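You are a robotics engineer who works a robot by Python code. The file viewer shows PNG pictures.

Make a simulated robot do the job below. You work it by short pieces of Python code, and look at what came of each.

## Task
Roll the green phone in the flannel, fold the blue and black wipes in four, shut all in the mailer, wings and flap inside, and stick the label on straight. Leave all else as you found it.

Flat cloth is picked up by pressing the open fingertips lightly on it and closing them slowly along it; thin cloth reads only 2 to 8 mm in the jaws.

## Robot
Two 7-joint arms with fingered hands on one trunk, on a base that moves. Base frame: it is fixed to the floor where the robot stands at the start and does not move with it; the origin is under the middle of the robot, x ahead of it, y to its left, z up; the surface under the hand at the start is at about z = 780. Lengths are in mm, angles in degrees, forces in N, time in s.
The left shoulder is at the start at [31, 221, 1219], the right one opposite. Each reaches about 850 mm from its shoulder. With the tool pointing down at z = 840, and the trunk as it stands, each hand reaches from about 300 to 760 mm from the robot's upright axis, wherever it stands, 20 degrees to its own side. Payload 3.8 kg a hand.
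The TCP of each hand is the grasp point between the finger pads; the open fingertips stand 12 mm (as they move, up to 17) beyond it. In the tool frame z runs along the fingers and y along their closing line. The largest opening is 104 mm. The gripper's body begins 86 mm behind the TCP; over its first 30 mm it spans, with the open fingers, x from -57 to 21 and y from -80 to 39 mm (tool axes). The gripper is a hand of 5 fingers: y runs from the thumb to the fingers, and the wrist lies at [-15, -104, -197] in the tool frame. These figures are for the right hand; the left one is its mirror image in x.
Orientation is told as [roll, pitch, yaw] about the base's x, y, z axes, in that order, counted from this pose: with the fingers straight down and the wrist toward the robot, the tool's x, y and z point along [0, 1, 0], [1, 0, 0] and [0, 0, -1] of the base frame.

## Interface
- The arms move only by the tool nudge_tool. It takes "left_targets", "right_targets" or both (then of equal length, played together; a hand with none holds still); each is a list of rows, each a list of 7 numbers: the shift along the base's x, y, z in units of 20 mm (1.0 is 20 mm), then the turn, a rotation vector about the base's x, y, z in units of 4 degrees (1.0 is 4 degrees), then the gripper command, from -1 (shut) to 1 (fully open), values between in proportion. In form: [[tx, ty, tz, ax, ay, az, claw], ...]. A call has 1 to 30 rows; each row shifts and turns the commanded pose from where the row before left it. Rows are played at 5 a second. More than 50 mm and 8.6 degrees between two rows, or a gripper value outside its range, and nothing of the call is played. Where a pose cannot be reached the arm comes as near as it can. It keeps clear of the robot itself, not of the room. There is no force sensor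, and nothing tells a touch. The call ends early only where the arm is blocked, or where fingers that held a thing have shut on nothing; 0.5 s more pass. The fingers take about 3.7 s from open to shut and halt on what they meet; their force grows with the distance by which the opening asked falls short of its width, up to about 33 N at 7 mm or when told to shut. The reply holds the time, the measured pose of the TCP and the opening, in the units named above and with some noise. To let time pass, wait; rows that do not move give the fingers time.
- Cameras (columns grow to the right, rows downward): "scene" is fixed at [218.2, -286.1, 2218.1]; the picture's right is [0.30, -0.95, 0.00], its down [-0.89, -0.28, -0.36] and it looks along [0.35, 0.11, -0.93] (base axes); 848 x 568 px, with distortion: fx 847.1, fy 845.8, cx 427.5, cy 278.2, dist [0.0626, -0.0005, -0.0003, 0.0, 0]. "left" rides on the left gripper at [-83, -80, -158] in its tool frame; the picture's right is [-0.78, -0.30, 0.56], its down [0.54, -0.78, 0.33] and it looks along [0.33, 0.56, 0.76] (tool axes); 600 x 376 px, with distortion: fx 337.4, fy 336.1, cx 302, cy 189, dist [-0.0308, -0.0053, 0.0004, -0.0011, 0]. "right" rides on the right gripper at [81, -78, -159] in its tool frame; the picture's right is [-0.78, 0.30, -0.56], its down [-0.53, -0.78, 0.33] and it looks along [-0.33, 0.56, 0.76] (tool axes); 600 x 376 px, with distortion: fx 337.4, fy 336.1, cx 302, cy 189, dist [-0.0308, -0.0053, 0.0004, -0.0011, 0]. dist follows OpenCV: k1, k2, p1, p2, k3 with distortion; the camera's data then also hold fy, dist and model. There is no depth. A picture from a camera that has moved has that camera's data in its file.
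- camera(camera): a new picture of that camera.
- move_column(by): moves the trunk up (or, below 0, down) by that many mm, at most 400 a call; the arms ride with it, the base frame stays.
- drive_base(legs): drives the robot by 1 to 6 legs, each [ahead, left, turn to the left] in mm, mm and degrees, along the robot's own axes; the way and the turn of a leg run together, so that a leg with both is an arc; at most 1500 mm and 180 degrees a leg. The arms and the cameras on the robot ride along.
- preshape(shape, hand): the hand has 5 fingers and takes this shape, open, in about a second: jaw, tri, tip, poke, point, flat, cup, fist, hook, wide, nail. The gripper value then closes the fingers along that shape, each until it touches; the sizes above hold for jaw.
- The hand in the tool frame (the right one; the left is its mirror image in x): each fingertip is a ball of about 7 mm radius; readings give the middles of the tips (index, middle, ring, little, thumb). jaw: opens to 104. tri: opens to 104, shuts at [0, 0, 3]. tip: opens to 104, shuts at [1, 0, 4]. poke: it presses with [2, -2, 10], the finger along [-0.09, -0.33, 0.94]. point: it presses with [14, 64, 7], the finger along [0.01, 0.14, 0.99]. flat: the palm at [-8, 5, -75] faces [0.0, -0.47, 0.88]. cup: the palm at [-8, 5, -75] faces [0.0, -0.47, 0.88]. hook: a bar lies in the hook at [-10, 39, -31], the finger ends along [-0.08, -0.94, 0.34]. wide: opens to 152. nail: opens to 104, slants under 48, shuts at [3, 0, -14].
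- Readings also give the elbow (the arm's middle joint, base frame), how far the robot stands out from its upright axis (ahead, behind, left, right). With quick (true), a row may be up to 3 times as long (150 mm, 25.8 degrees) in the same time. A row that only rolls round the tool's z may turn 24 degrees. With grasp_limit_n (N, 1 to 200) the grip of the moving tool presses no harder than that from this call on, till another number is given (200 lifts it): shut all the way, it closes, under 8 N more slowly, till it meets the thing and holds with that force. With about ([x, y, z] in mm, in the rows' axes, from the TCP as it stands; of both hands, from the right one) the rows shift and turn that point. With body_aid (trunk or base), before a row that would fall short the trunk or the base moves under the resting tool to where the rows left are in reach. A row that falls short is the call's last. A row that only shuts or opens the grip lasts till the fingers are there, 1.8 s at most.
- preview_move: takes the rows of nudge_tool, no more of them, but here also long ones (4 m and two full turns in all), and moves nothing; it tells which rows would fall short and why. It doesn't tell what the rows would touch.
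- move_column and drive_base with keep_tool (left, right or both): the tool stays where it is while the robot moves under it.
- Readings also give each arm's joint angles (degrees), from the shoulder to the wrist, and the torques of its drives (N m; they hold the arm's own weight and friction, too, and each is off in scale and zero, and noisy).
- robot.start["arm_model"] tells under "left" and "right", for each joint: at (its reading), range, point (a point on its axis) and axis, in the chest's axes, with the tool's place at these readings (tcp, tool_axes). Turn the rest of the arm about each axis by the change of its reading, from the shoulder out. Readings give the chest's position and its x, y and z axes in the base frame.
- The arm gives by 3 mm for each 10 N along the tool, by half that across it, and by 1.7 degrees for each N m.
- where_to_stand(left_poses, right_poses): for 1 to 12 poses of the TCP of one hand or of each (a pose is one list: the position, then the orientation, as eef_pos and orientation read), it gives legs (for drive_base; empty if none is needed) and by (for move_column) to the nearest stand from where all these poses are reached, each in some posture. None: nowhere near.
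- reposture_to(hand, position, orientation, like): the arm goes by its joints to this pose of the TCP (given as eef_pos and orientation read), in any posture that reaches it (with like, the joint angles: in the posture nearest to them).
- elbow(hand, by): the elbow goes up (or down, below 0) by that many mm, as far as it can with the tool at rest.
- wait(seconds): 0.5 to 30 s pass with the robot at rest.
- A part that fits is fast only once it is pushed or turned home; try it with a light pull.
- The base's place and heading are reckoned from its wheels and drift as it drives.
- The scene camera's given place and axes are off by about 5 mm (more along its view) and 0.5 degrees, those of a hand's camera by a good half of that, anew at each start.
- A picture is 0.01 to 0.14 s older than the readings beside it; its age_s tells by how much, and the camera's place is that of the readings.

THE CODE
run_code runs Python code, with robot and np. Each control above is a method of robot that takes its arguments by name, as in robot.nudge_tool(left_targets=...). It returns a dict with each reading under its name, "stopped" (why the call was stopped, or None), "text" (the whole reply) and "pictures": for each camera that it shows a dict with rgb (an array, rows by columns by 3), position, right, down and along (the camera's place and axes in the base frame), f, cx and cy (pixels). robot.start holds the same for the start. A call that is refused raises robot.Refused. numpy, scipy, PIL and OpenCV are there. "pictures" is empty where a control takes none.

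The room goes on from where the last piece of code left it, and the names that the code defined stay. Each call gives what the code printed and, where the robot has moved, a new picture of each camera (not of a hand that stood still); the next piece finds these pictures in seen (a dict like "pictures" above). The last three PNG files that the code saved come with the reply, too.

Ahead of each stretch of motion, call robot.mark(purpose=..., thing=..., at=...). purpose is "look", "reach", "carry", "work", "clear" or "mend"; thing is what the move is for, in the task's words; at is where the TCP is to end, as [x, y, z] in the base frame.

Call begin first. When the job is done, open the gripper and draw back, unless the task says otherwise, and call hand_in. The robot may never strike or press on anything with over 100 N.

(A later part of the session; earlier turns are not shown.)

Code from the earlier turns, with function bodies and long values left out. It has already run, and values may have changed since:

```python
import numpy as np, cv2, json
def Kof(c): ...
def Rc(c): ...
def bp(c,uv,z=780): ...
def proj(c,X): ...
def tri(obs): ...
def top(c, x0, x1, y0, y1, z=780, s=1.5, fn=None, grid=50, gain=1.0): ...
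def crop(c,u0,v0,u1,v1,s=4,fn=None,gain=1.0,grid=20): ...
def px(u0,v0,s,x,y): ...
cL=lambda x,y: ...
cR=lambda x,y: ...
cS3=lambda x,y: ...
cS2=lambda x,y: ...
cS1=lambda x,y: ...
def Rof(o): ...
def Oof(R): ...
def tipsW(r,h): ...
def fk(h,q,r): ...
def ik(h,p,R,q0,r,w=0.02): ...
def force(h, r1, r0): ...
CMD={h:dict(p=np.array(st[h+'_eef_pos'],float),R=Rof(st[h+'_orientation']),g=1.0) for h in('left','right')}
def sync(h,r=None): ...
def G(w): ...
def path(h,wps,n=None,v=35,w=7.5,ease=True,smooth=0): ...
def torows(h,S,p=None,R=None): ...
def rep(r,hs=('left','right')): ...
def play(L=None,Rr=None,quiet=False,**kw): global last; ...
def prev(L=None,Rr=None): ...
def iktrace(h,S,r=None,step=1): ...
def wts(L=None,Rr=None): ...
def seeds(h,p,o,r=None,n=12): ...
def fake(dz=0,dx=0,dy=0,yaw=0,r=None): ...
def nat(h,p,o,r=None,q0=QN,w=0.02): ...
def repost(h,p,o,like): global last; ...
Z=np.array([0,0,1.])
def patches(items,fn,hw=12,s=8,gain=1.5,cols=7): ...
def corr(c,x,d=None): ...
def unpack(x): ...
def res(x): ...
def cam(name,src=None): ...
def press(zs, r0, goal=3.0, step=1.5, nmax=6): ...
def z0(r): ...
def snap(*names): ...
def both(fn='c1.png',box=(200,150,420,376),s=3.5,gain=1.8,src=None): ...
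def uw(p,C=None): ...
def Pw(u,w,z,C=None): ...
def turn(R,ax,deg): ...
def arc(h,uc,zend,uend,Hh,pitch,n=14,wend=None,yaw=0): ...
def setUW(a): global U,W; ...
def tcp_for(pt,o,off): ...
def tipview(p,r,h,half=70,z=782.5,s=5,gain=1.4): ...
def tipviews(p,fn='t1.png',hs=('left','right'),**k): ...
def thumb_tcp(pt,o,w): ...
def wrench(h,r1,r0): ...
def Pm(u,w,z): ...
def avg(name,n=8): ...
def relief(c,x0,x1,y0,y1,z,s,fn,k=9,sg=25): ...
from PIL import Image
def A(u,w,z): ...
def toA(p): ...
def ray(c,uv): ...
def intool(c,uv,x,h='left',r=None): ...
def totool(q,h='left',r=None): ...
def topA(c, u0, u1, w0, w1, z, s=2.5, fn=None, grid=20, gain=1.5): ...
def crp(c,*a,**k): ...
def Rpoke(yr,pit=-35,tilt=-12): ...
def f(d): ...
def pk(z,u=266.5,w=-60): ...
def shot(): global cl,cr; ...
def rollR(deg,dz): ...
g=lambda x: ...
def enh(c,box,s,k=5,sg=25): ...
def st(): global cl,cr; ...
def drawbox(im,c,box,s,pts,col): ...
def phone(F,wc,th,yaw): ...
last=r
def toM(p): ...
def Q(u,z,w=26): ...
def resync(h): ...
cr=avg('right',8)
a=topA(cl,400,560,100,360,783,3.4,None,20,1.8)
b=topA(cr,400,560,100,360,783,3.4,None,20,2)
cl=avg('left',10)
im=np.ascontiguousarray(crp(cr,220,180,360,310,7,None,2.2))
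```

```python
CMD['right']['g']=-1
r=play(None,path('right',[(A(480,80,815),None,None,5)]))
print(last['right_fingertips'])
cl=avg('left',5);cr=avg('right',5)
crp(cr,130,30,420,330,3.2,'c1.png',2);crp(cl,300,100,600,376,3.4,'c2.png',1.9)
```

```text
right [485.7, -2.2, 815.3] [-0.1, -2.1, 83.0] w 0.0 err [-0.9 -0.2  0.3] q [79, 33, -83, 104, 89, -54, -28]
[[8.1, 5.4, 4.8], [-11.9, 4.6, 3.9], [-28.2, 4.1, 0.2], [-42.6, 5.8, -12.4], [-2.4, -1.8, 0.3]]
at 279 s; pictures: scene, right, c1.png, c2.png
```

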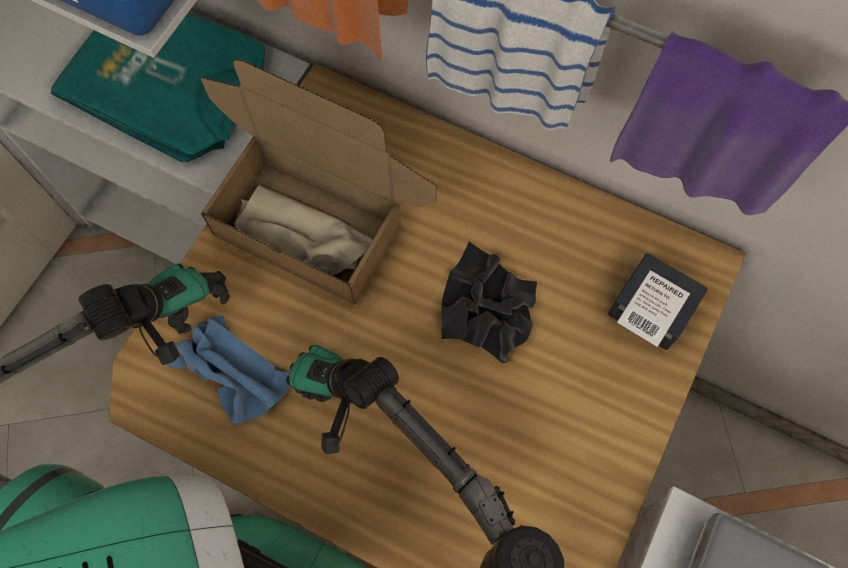

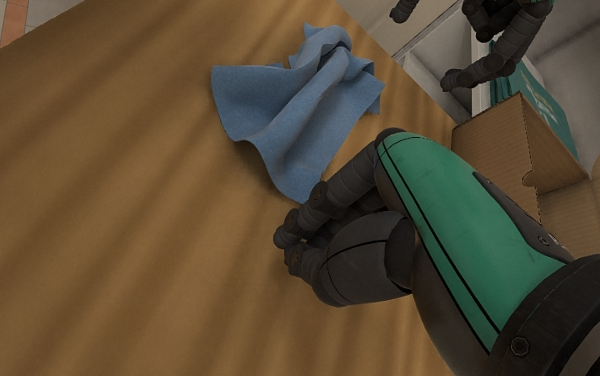

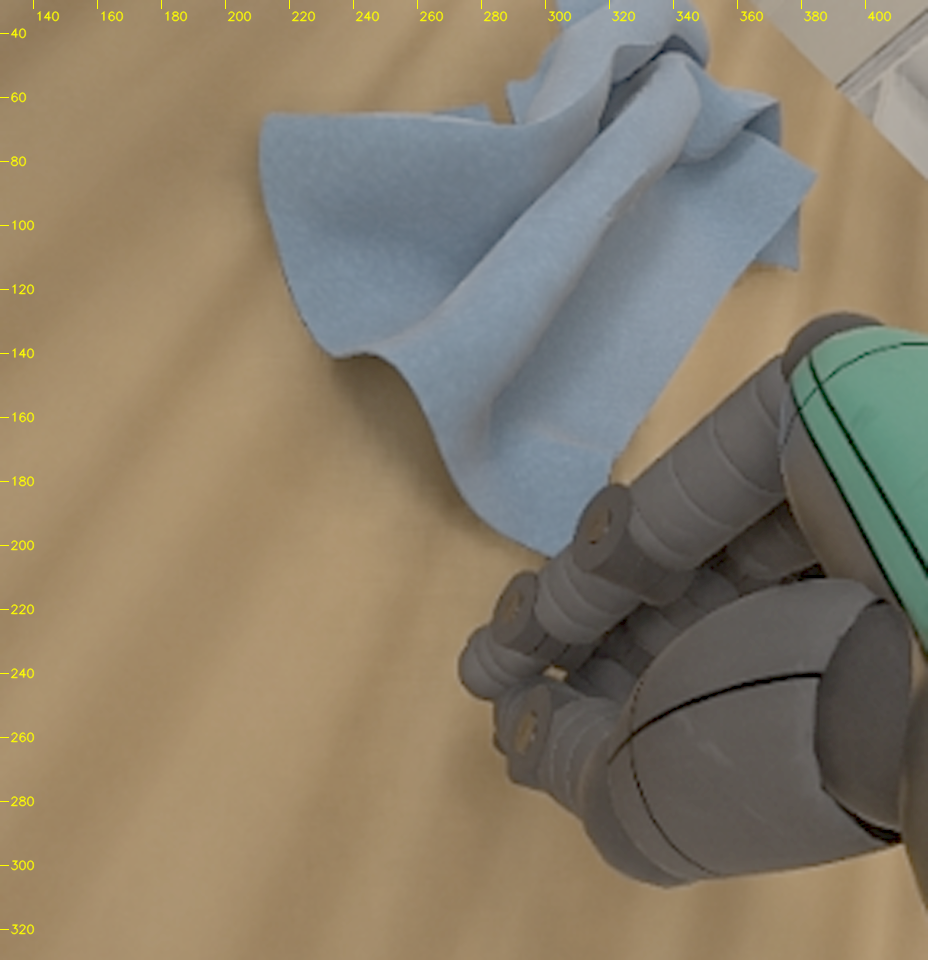

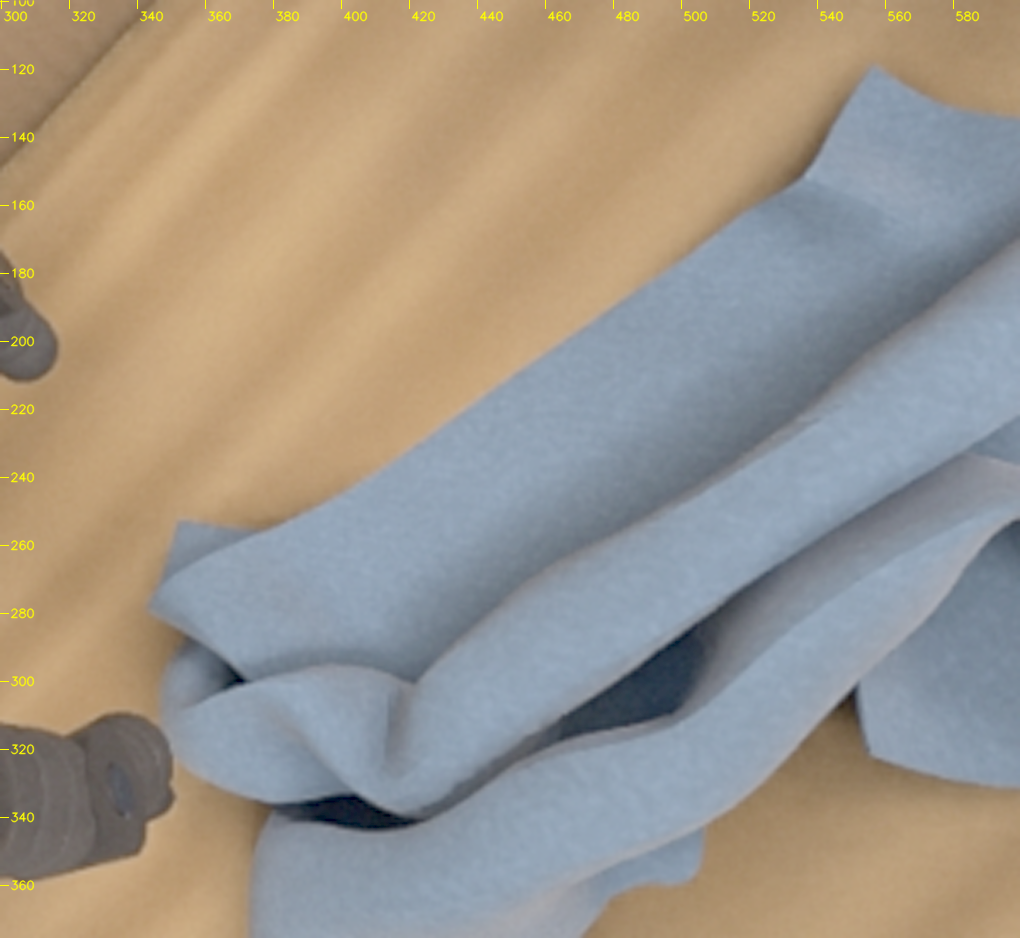

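```python
oR=[0,-3,-1]
robot.mark(purpose='mend',thing='blue wipe',at=A(463,152,790).round().tolist())
SR=path('right',[(A(470,115,835),[0,-2,40],G(25),6),(A(463,151,822),oR,G(40),6)],smooth=1)
r=prev(None,SR)
r0=play(None,SR)
print([toA(q) for q in tipsW(last,'right')],last['right_gripper_width'])
cr=avg('right',5);cl=avg('left',3)
crp(cr,130,100,400,376,3.5,'c1.png',2);topA(cr,400,520,110,240,783,6,'t1.png',10,2)
print(toA(cr['position']))
```

```text
every row is in reach
right fingertips at the last pose, as now bent (base frame): [[487.0, 78.0, 817.0], [485.0, 59.0, 818.0], [485.0, 43.0, 822.0], [486.0, 28.0, 834.0], [479.0, 69.0, 821.0]]
right [481.6, 71.1, 822.4] [0.2, -3.1, -1.2] w 37.5 err [-0.2  0.3  0.4] q [74, 8, -87, 110, 25, -97, 86]
[array([488.6, 162.4, 820. ]), array([491.5, 143.7, 820.1]), array([494.6, 127.6, 823.5]), array([496.5, 114.4, 835.2]), array([436.1, 145.5, 817.9])] 37.5
[361.6 217.3 981.1]
at 282 s; pictures: scene, right, c1.png, t1.png
```

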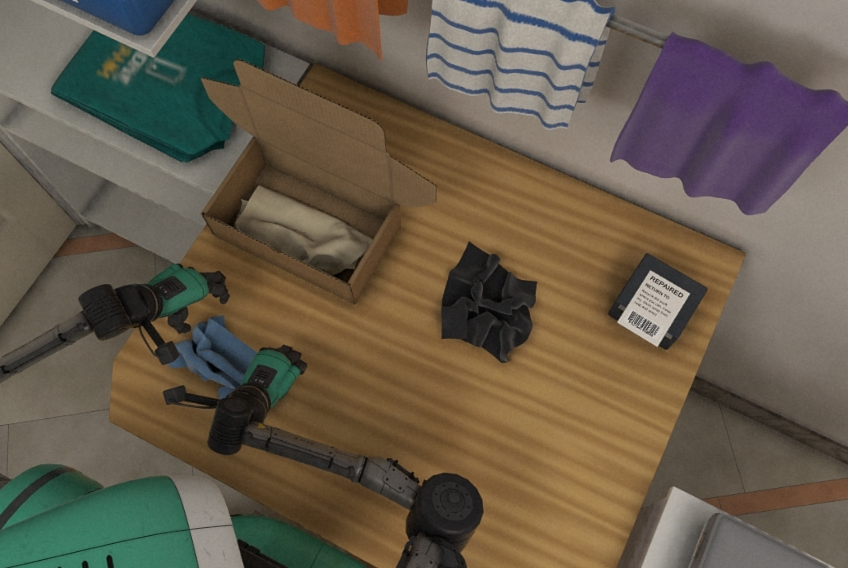

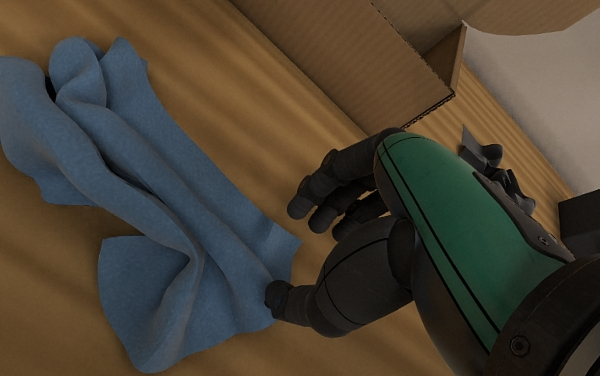

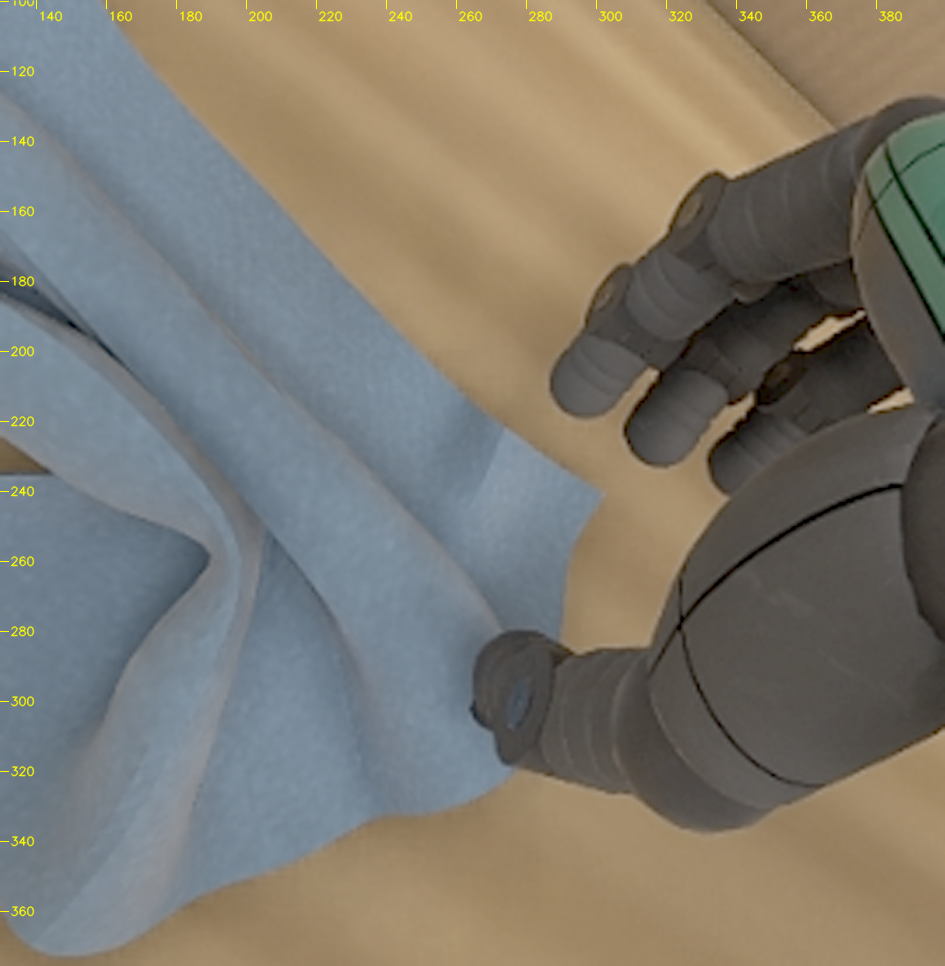

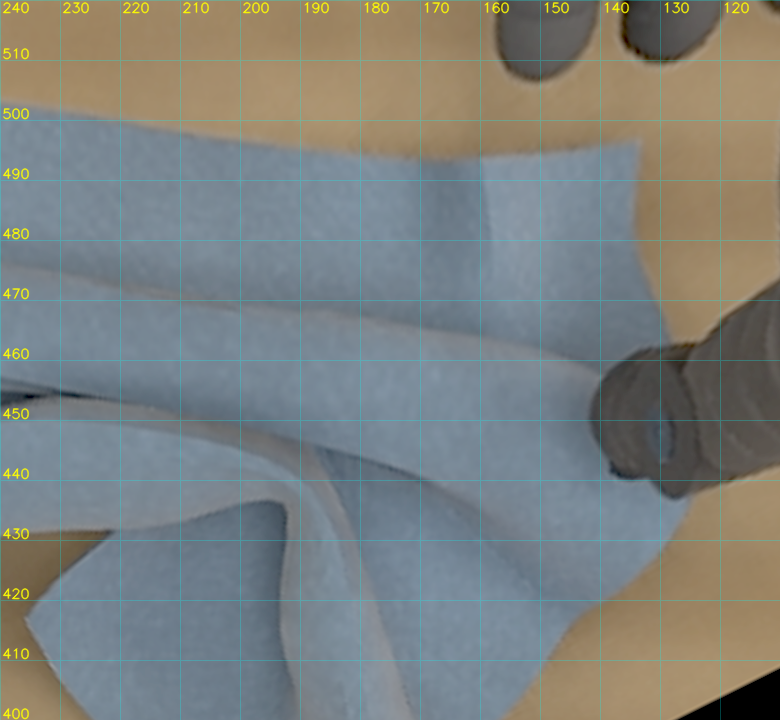

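```python
pR=A(460.5,153.5,0)
r0=play(None,path('right',[(pR+Z*803,None,None,2),(pR+Z*797,None,None,1)]),quiet=True);r0['right_z0']=797
r=press({'right':790},r0,goal=5,step=1.2,nmax=2)
a=avg('right',2);zc=CMD['right']['p'][2]
Uy=Rof([0,0,-1])[:,1]
r=play(None,path('right',[(pR+Uy*15+Z*(zc-1),None,G(8),9),(None,None,-1,2)]),grasp_limit_n=20)
print(last['right_fingertips'],force('right',r,r0))
cr=avg('right',3);Image.fromarray(np.hstack([crp(x,170,150,370,350,3,None,2) for x in(a,cr)])).save('c1.png')
cl=avg('left',3);crp(cl,420,60,600,260,4,'c2.png',1.9)
```

```text
right 790 e 3.7 F [-1.8 -1.4  6.3]
right [494.8, 74.1, 790.5] [0.2, -3.2, -0.9] w 4.0 err [0.  0.6 1.5] q [73, 8, -89, 105, 22, -91, 86]
[[5.4, 9.2, 3.8], [-10.7, 3.4, 1.0], [-28.1, 4.5, 0.9], [-43.5, 7.2, -12.8], [0.1, 1.0, -1.5]] [-1.02663499 -0.37776027  3.20112056]
at 286 s; pictures: scene, right, c1.png, c2.png
```

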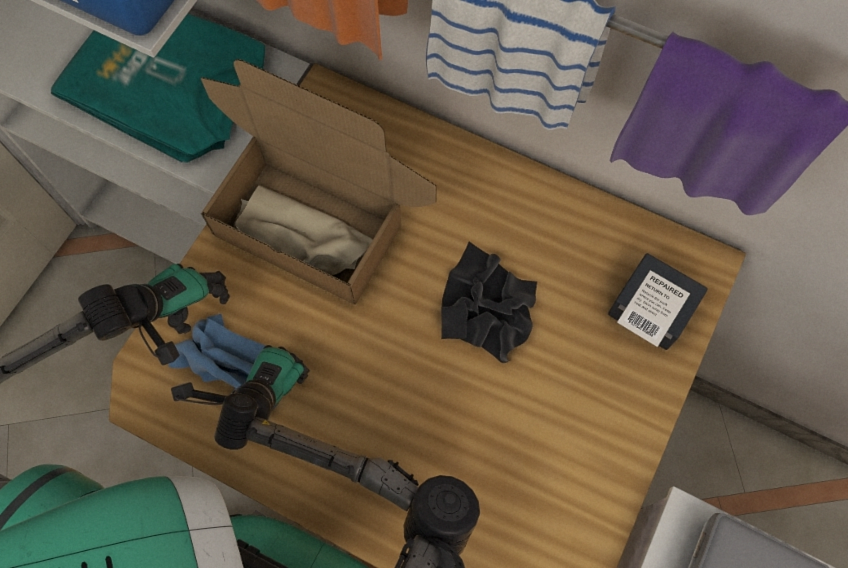

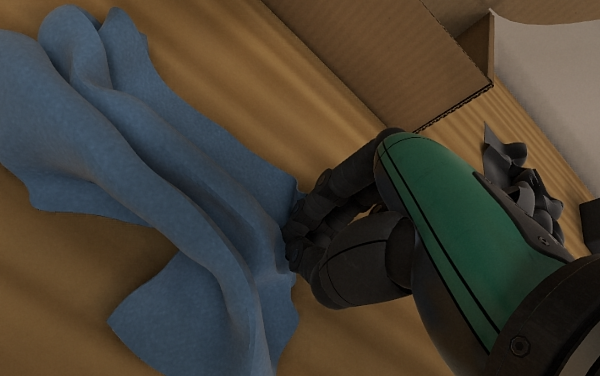

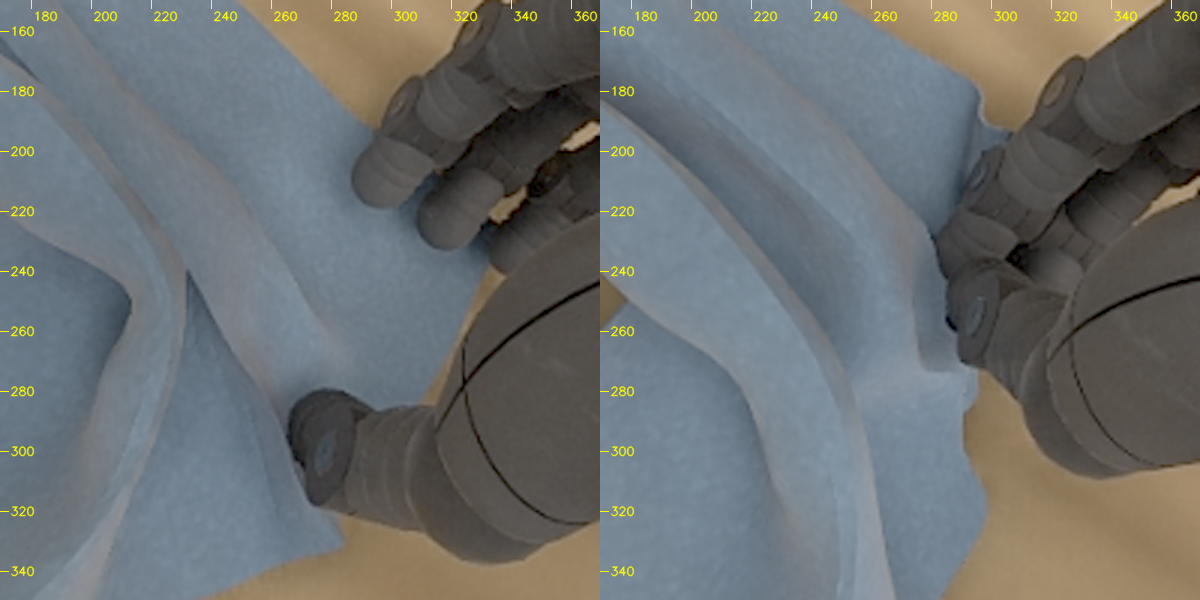

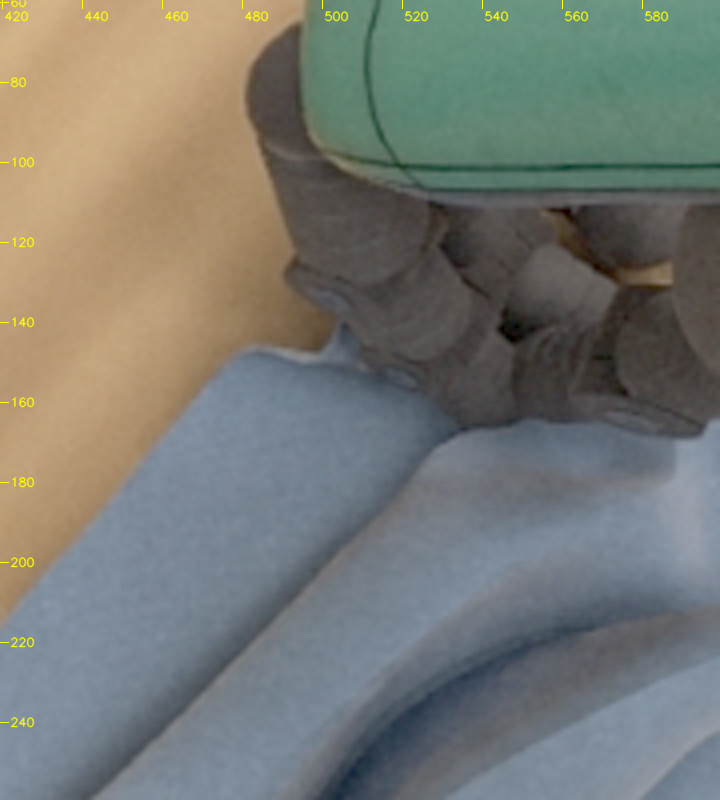

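```python
r=play(None,path('right',[(A(474,156,800),None,G(12),2),(A(468,165,832),[0,-1,-1],G(50),6)]))
cr=avg('right',6);cl=avg('left',6)
crp(cr,60,0,400,376,2.8,'c1.png',2)
a=topA(cl,400,560,100,360,783,3.4,None,20,1.8);b=topA(cr,400,560,100,360,783,3.4,None,20,2)
Image.fromarray(np.vstack([a,b])).save('t1.png')
print(toA(cr['position']),toA(cl['position']),last['right_fingertips'])
```

```text
right [488.8, 83.6, 831.6] [-0.1, -0.9, -1.1] w 48.6 err [-0.3 -0.2 -0.4] q [75, 5, -84, 106, 28, -97, 84]
[372.3 232.5 993.3] [ 408.7  245.3 1024.8] [[6.3, 31.1, 4.3], [-11.2, 32.0, 4.4], [-28.5, 32.3, 1.5], [-42.4, 33.9, -11.8], [0.0, -32.0, 3.1]]
at 288 s; pictures: scene, right, c1.png, t1.png
```

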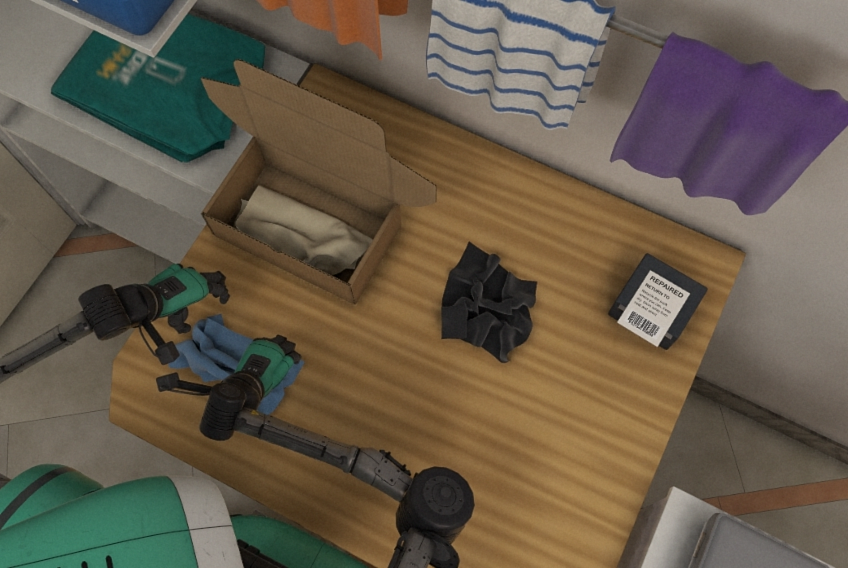

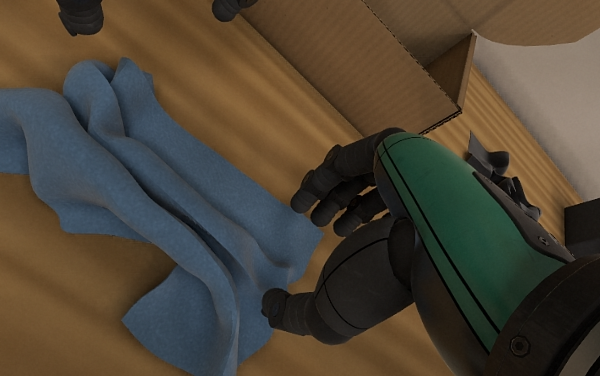

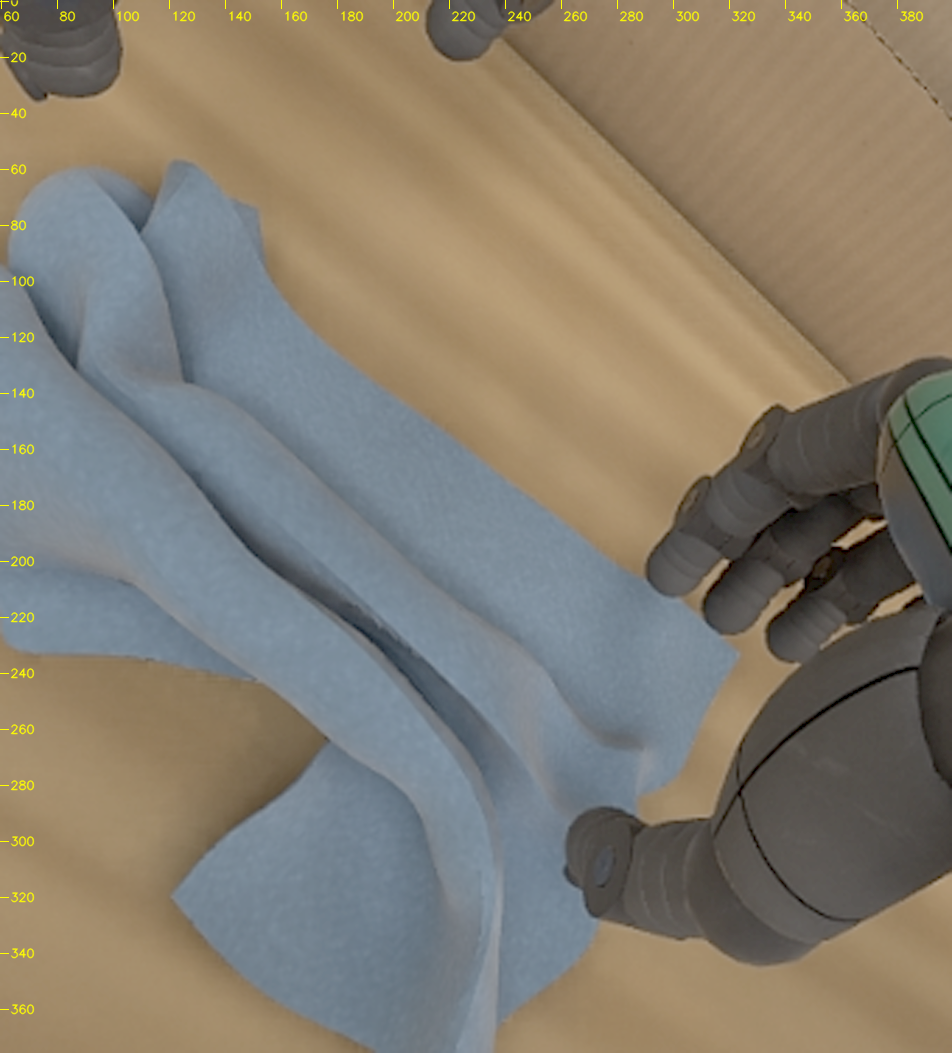

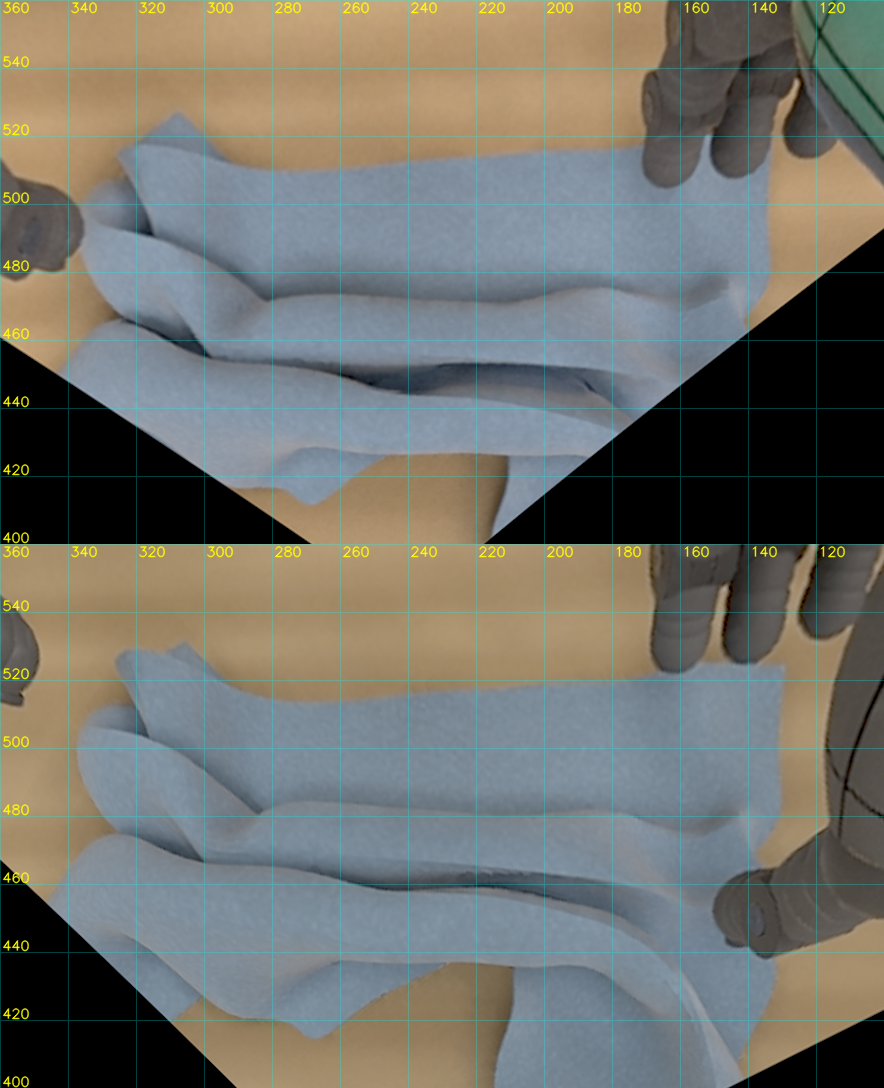

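```python
def balance(h,r=None,d=0.3):
    T=np.array((r or last)[h+'_fingertips']);zf=T[:2,2].max()*.5+T[:2,2].mean()*.5;D=T[:2,1].mean()-T[4,1]
    return -np.degrees((zf-T[4,2]+d)/D)
tl=balance('right');print(tl)
pR=A(483,151,0);oR=[0,tl,-3]
r0=play(None,path('right',[(pR+Z*806,oR,None,3),(pR+Z*798,None,None,1)]),quiet=True);r0['right_z0']=798
r=press({'right':789.5},r0,goal=6,step=1.2,nmax=2);print([toA(q) for q in tipsW(last,'right')])
a=avg('right',2);zc=CMD['right']['p'][2]
r=play(None,path('right',[(None,None,G(24),7)]),grasp_limit_n=30);b=avg('right',2)
print(last['right_fingertips'],force('right',r,r0))
Image.fromarray(np.hstack([crp(x,170,150,370,350,3,None,2) for x in(a,b)])).save('c1.png')
cl=avg('left',3);crp(cl,420,60,600,260,4,'c2.png',1.9)
```

```text
-1.4199976826609702
right 789.5 e 2.7 F [-0.5 -1.2  4.2]
[array([513.1, 161. , 788.1]), array([516.1, 143.7, 788. ]), array([518.4, 126.6, 790.9]), array([521.4, 112.9, 804.2]), array([449.8, 147. , 787.5])]
right [501.8, 67.5, 791.3] [0.1, -1.4, -2.7] w 21.5 err [0.3 0.  1.8] q [73, 8, -88, 104, 24, -92, 85]
[[5.7, 19.3, 3.6], [-11.5, 18.4, 4.0], [-28.1, 19.1, 1.1], [-43.5, 21.2, -12.5], [0.1, -16.0, 1.9]] [ 0.64684155 -0.93255693  4.09769636]
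at 293 s; pictures: scene, right, c1.png, c2.png
```

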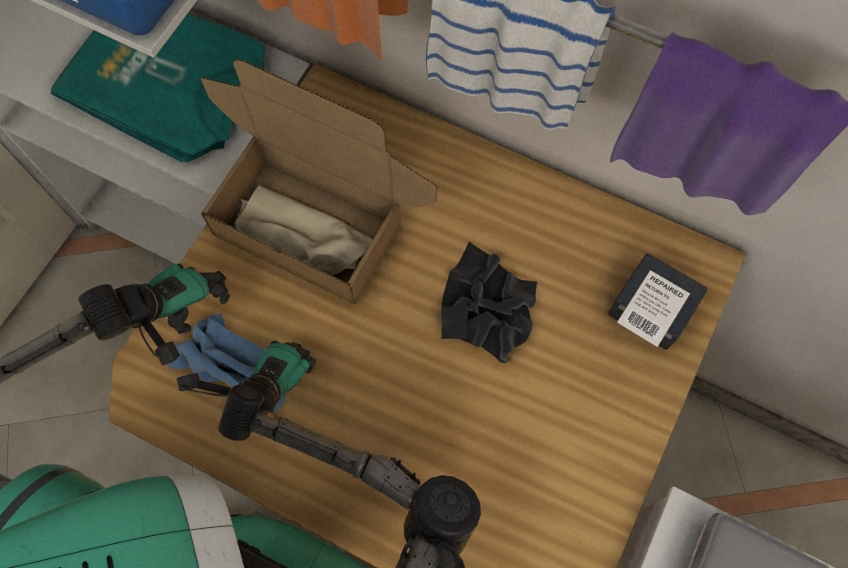

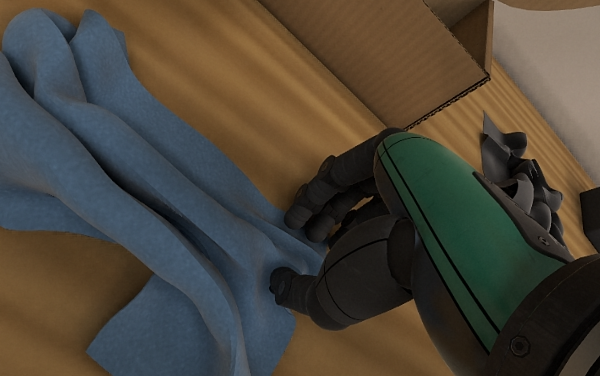

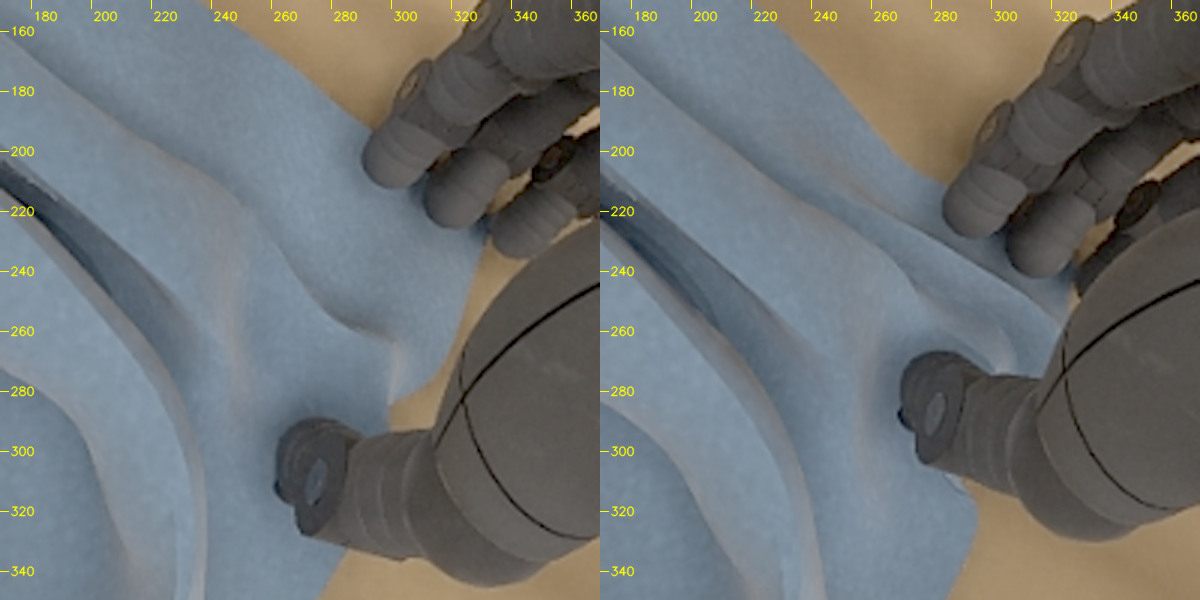

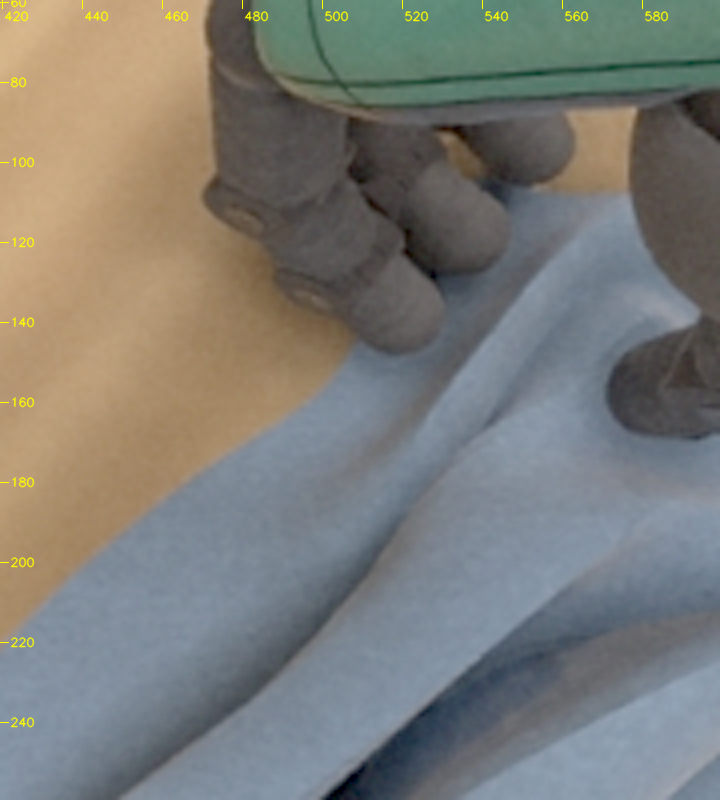

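```python
r=play(None,path('right',[(CMD['right']['p']+[0,0,-.7],None,G(5),5),(None,None,-1,1)]),grasp_limit_n=14);a=avg('right',2)
print(last['right_fingertips'],force('right',r,r0))
robot.mark(purpose='work',thing='blue wipe',at=A(490,60,812).round().tolist())
r=play(None,path('right',[(A(483,149,801),None,None,2),(A(484,130,812),None,None,2)]));b=avg('right',2)
print(last['right_fingertips'])
Image.fromarray(np.hstack([crp(x,170,150,370,350,3,None,2) for x in(a,b)])).save('c1.png')
cl=avg('left',3);crp(cl,300,60,600,376,3,'c2.png',1.9)
```

```text
right [501.5, 67.6, 790.8] [0.1, -1.4, -2.7] w 9.2 err [-0.   0.1  2. ] q [73, 8, -88, 104, 24, -92, 85]
[[5.9, 9.4, 2.6], [-11.3, 9.7, 2.9], [-28.2, 6.5, 1.0], [-43.2, 9.1, -12.5], [2.0, -3.8, 0.1]] [1.25580539 0.31425561 2.68779933]
right [498.6, 46.0, 812.3] [0.1, -1.3, -2.7] w 6.8 err [-0.4 -0.6  0.3] q [74, 12, -85, 109, 26, -94, 84]
[[5.9, 10.0, 4.0], [-11.0, 8.7, 2.3], [-28.3, 5.1, 1.5], [-42.9, 7.2, -12.2], [2.0, -3.8, 0.1]]
at 297 s; pictures: scene, right, c1.png, c2.png
```

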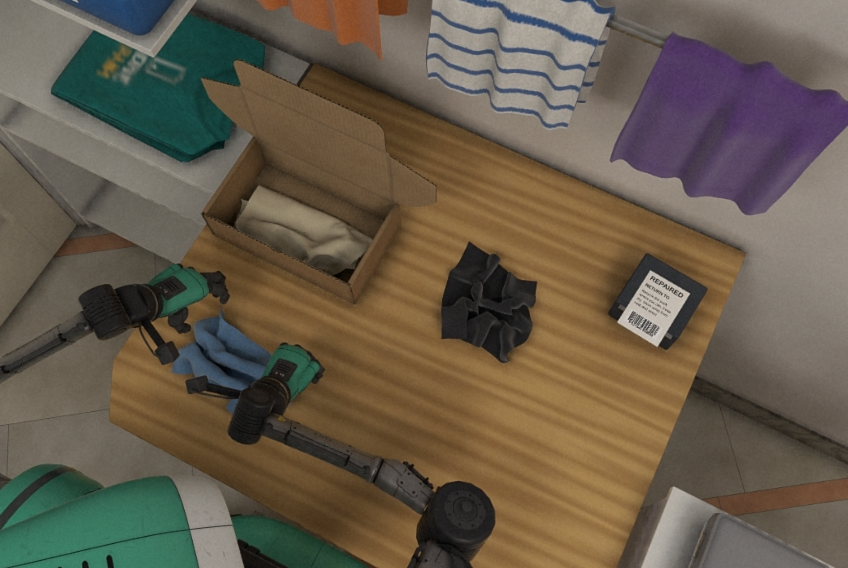

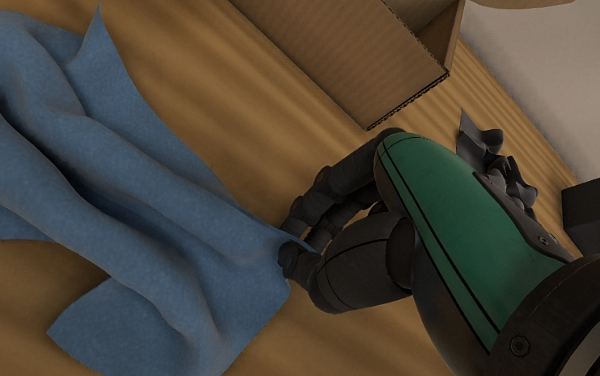

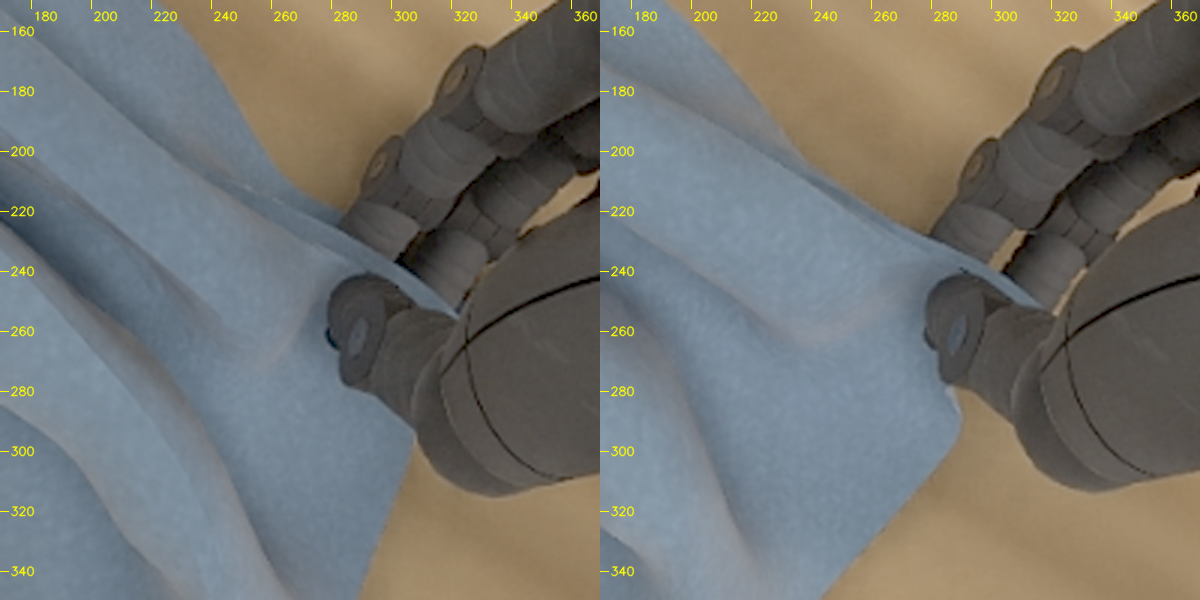

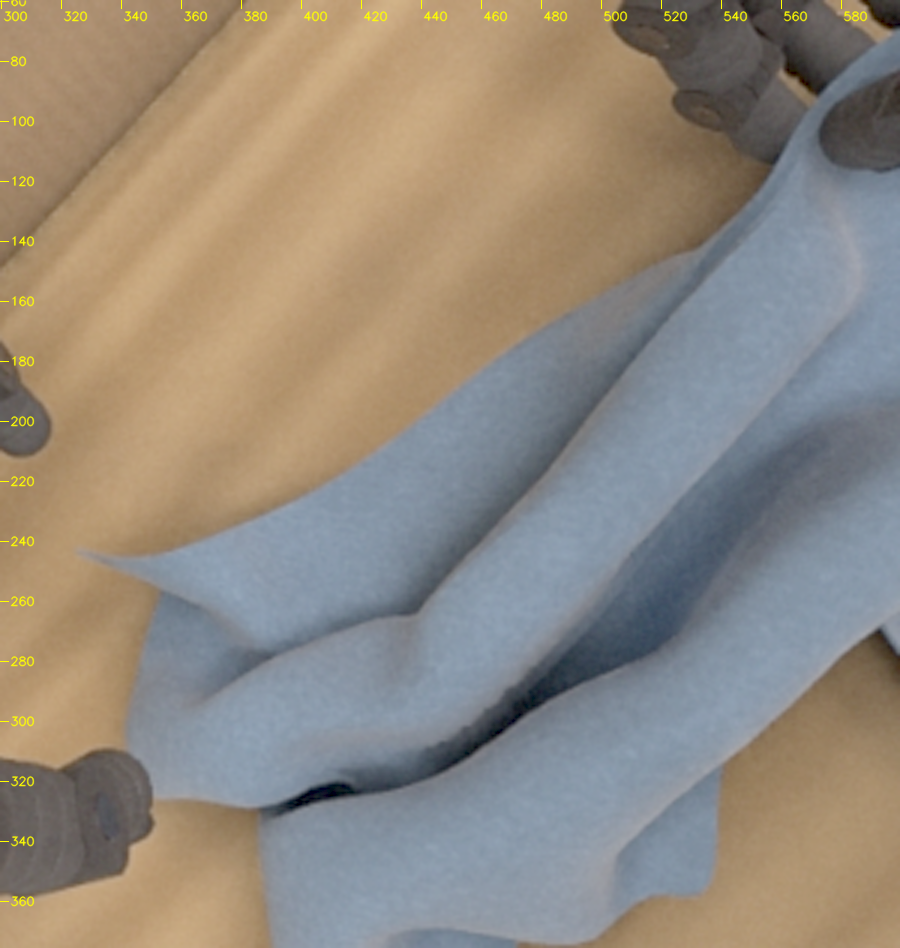

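```python
cl=avg('left',8);cr=avg('right',8);cs=avg('scene',8)
Image.fromarray(np.hstack([crp(cl,310,210,450,350,4.5,None,1.9),crp(cr,30,0,170,140,4.5,None,2.1)])).save('c1.png')
a=topA(cl,420,560,200,360,783,5,None,10,1.8);b=topA(cs,420,560,200,360,783,5,None,10,1.7)
Image.fromarray(np.hstack([a,b])).save('t1.png')
print(toA(tri([(cl,(324,243)),(cr,(99,5))])[0]),tri([(cl,(324,243)),(cr,(99,5))])[1],[toA(bp(cl,(324,243),z)) for z in(783,795,805)])
print(toA(tri([(cl,(388,279)),(cr,(64,67))])[0]))
```

```text
[551.6 315.6 784.1] [0.8, 0.8] [array([551.6, 316.3, 783. ]), array([544.5, 312.8, 795. ]), array([538.6, 309.9, 805. ])]
[490.1 288.8 797. ]
at 297 s; pictures: c1.png, t1.png
```

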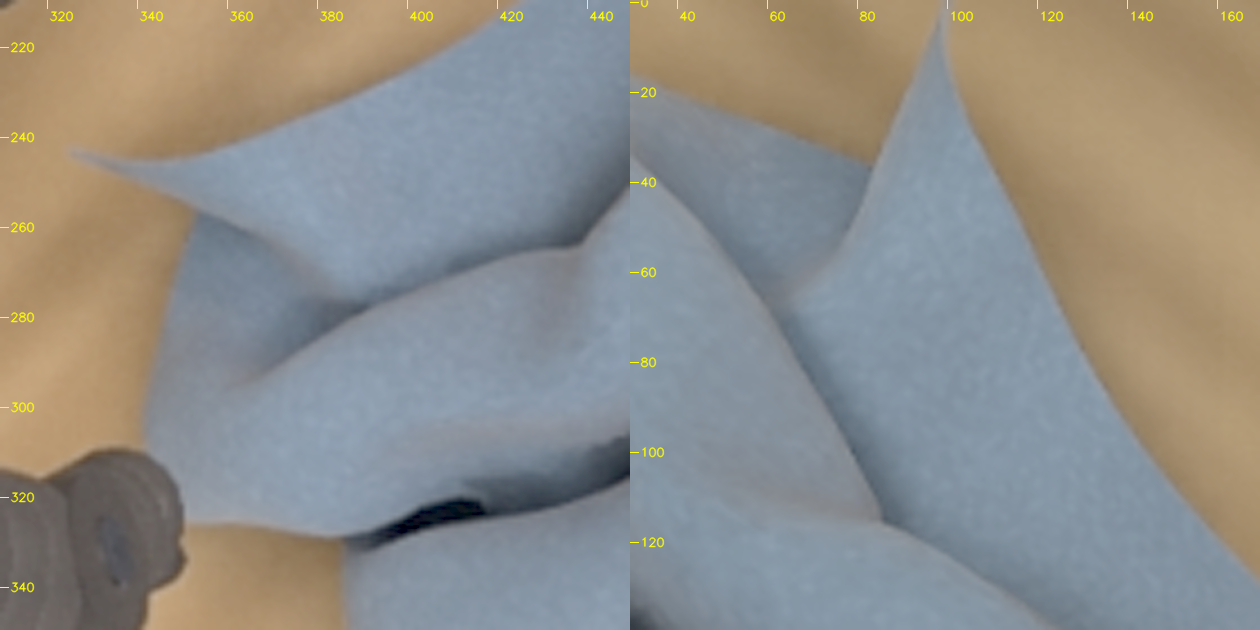

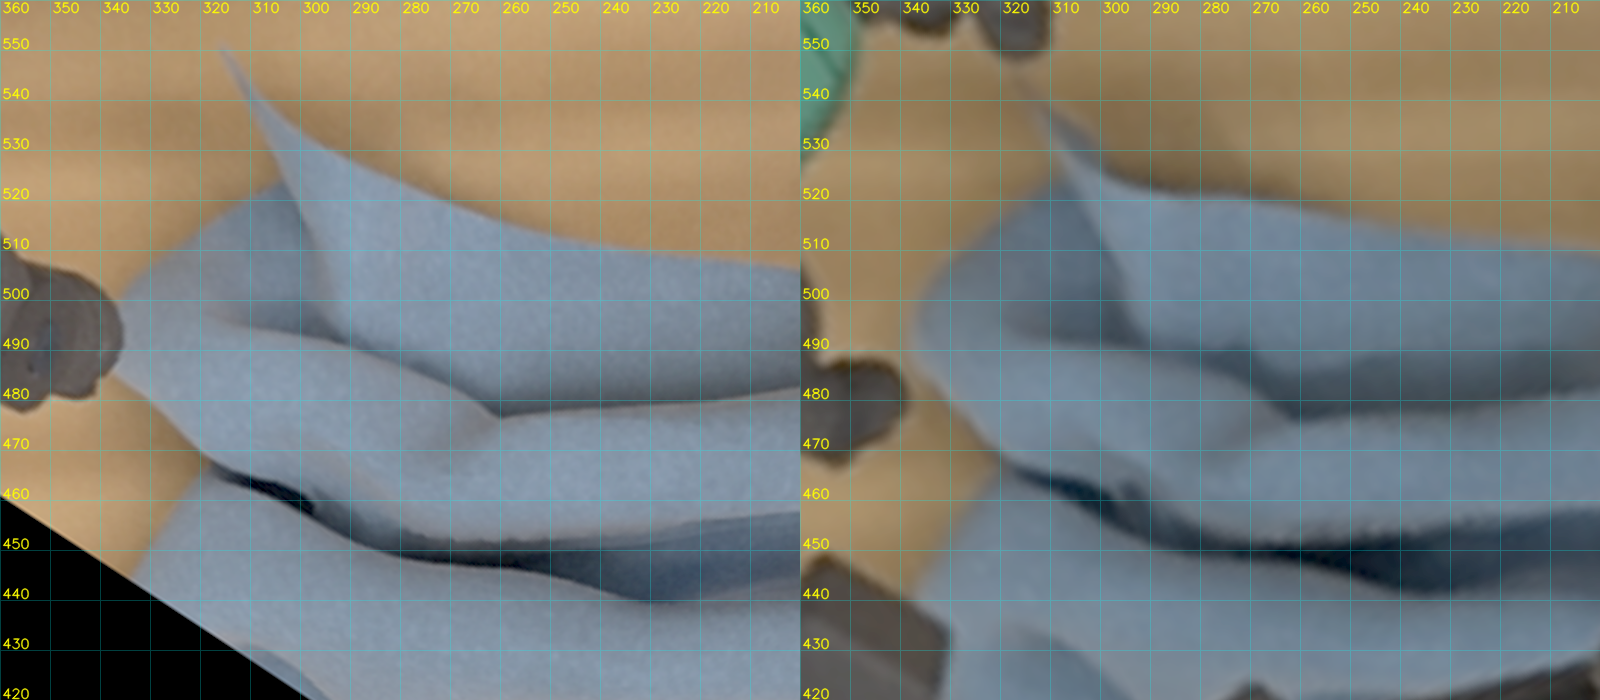

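```python
tl=balance('left');print(tl)
pL=A(515,298,0);oL=[0,tl,-77]
robot.mark(purpose='reach',thing='blue wipe',at=(pL+Z*791).round().tolist())
SL=path('left',[(pL+Z*835,[0,tl,-65],G(42),6),(pL+Z*812,oL,G(38),3)],smooth=1)
r=prev(SL);r=play(SL)
print([toA(q) for q in tipsW(last,'left')[[0,1,4]]])
cl=avg('left',5);crp(cl,220,120,480,376,3.6,'c1.png',1.9);topA(cl,470,570,240,360,783,6,'t1.png',10,1.8);print(toA(cl['position']))
cr=avg('right',3);crp(cr,20,0,220,150,4.5,'c2.png',2.1)
```

```text
-1.147445517618471
every row is in reach
left fingertips at the last pose, as now bent (base frame): [[557.0, 169.0, 809.0], [575.0, 173.0, 809.0], [580.0, 221.0, 867.0], [591.0, 225.0, 874.0], [549.0, 244.0, 808.0]]
left [558.1, 207.6, 811.5] [-0.1, -1.5, -76.9] w 36.8 err [ 0.3  0.6 -0.5] q [24, 60, -14, 106, 90, -73, -49]
[array([516.2, 271.4, 808.3]), array([533.5, 278.2, 808.4]), array([505. , 321.4, 808.1])]
[410.2 338.9 970. ]
at 299 s; pictures: scene, left, c1.png, t1.png, c2.png
```

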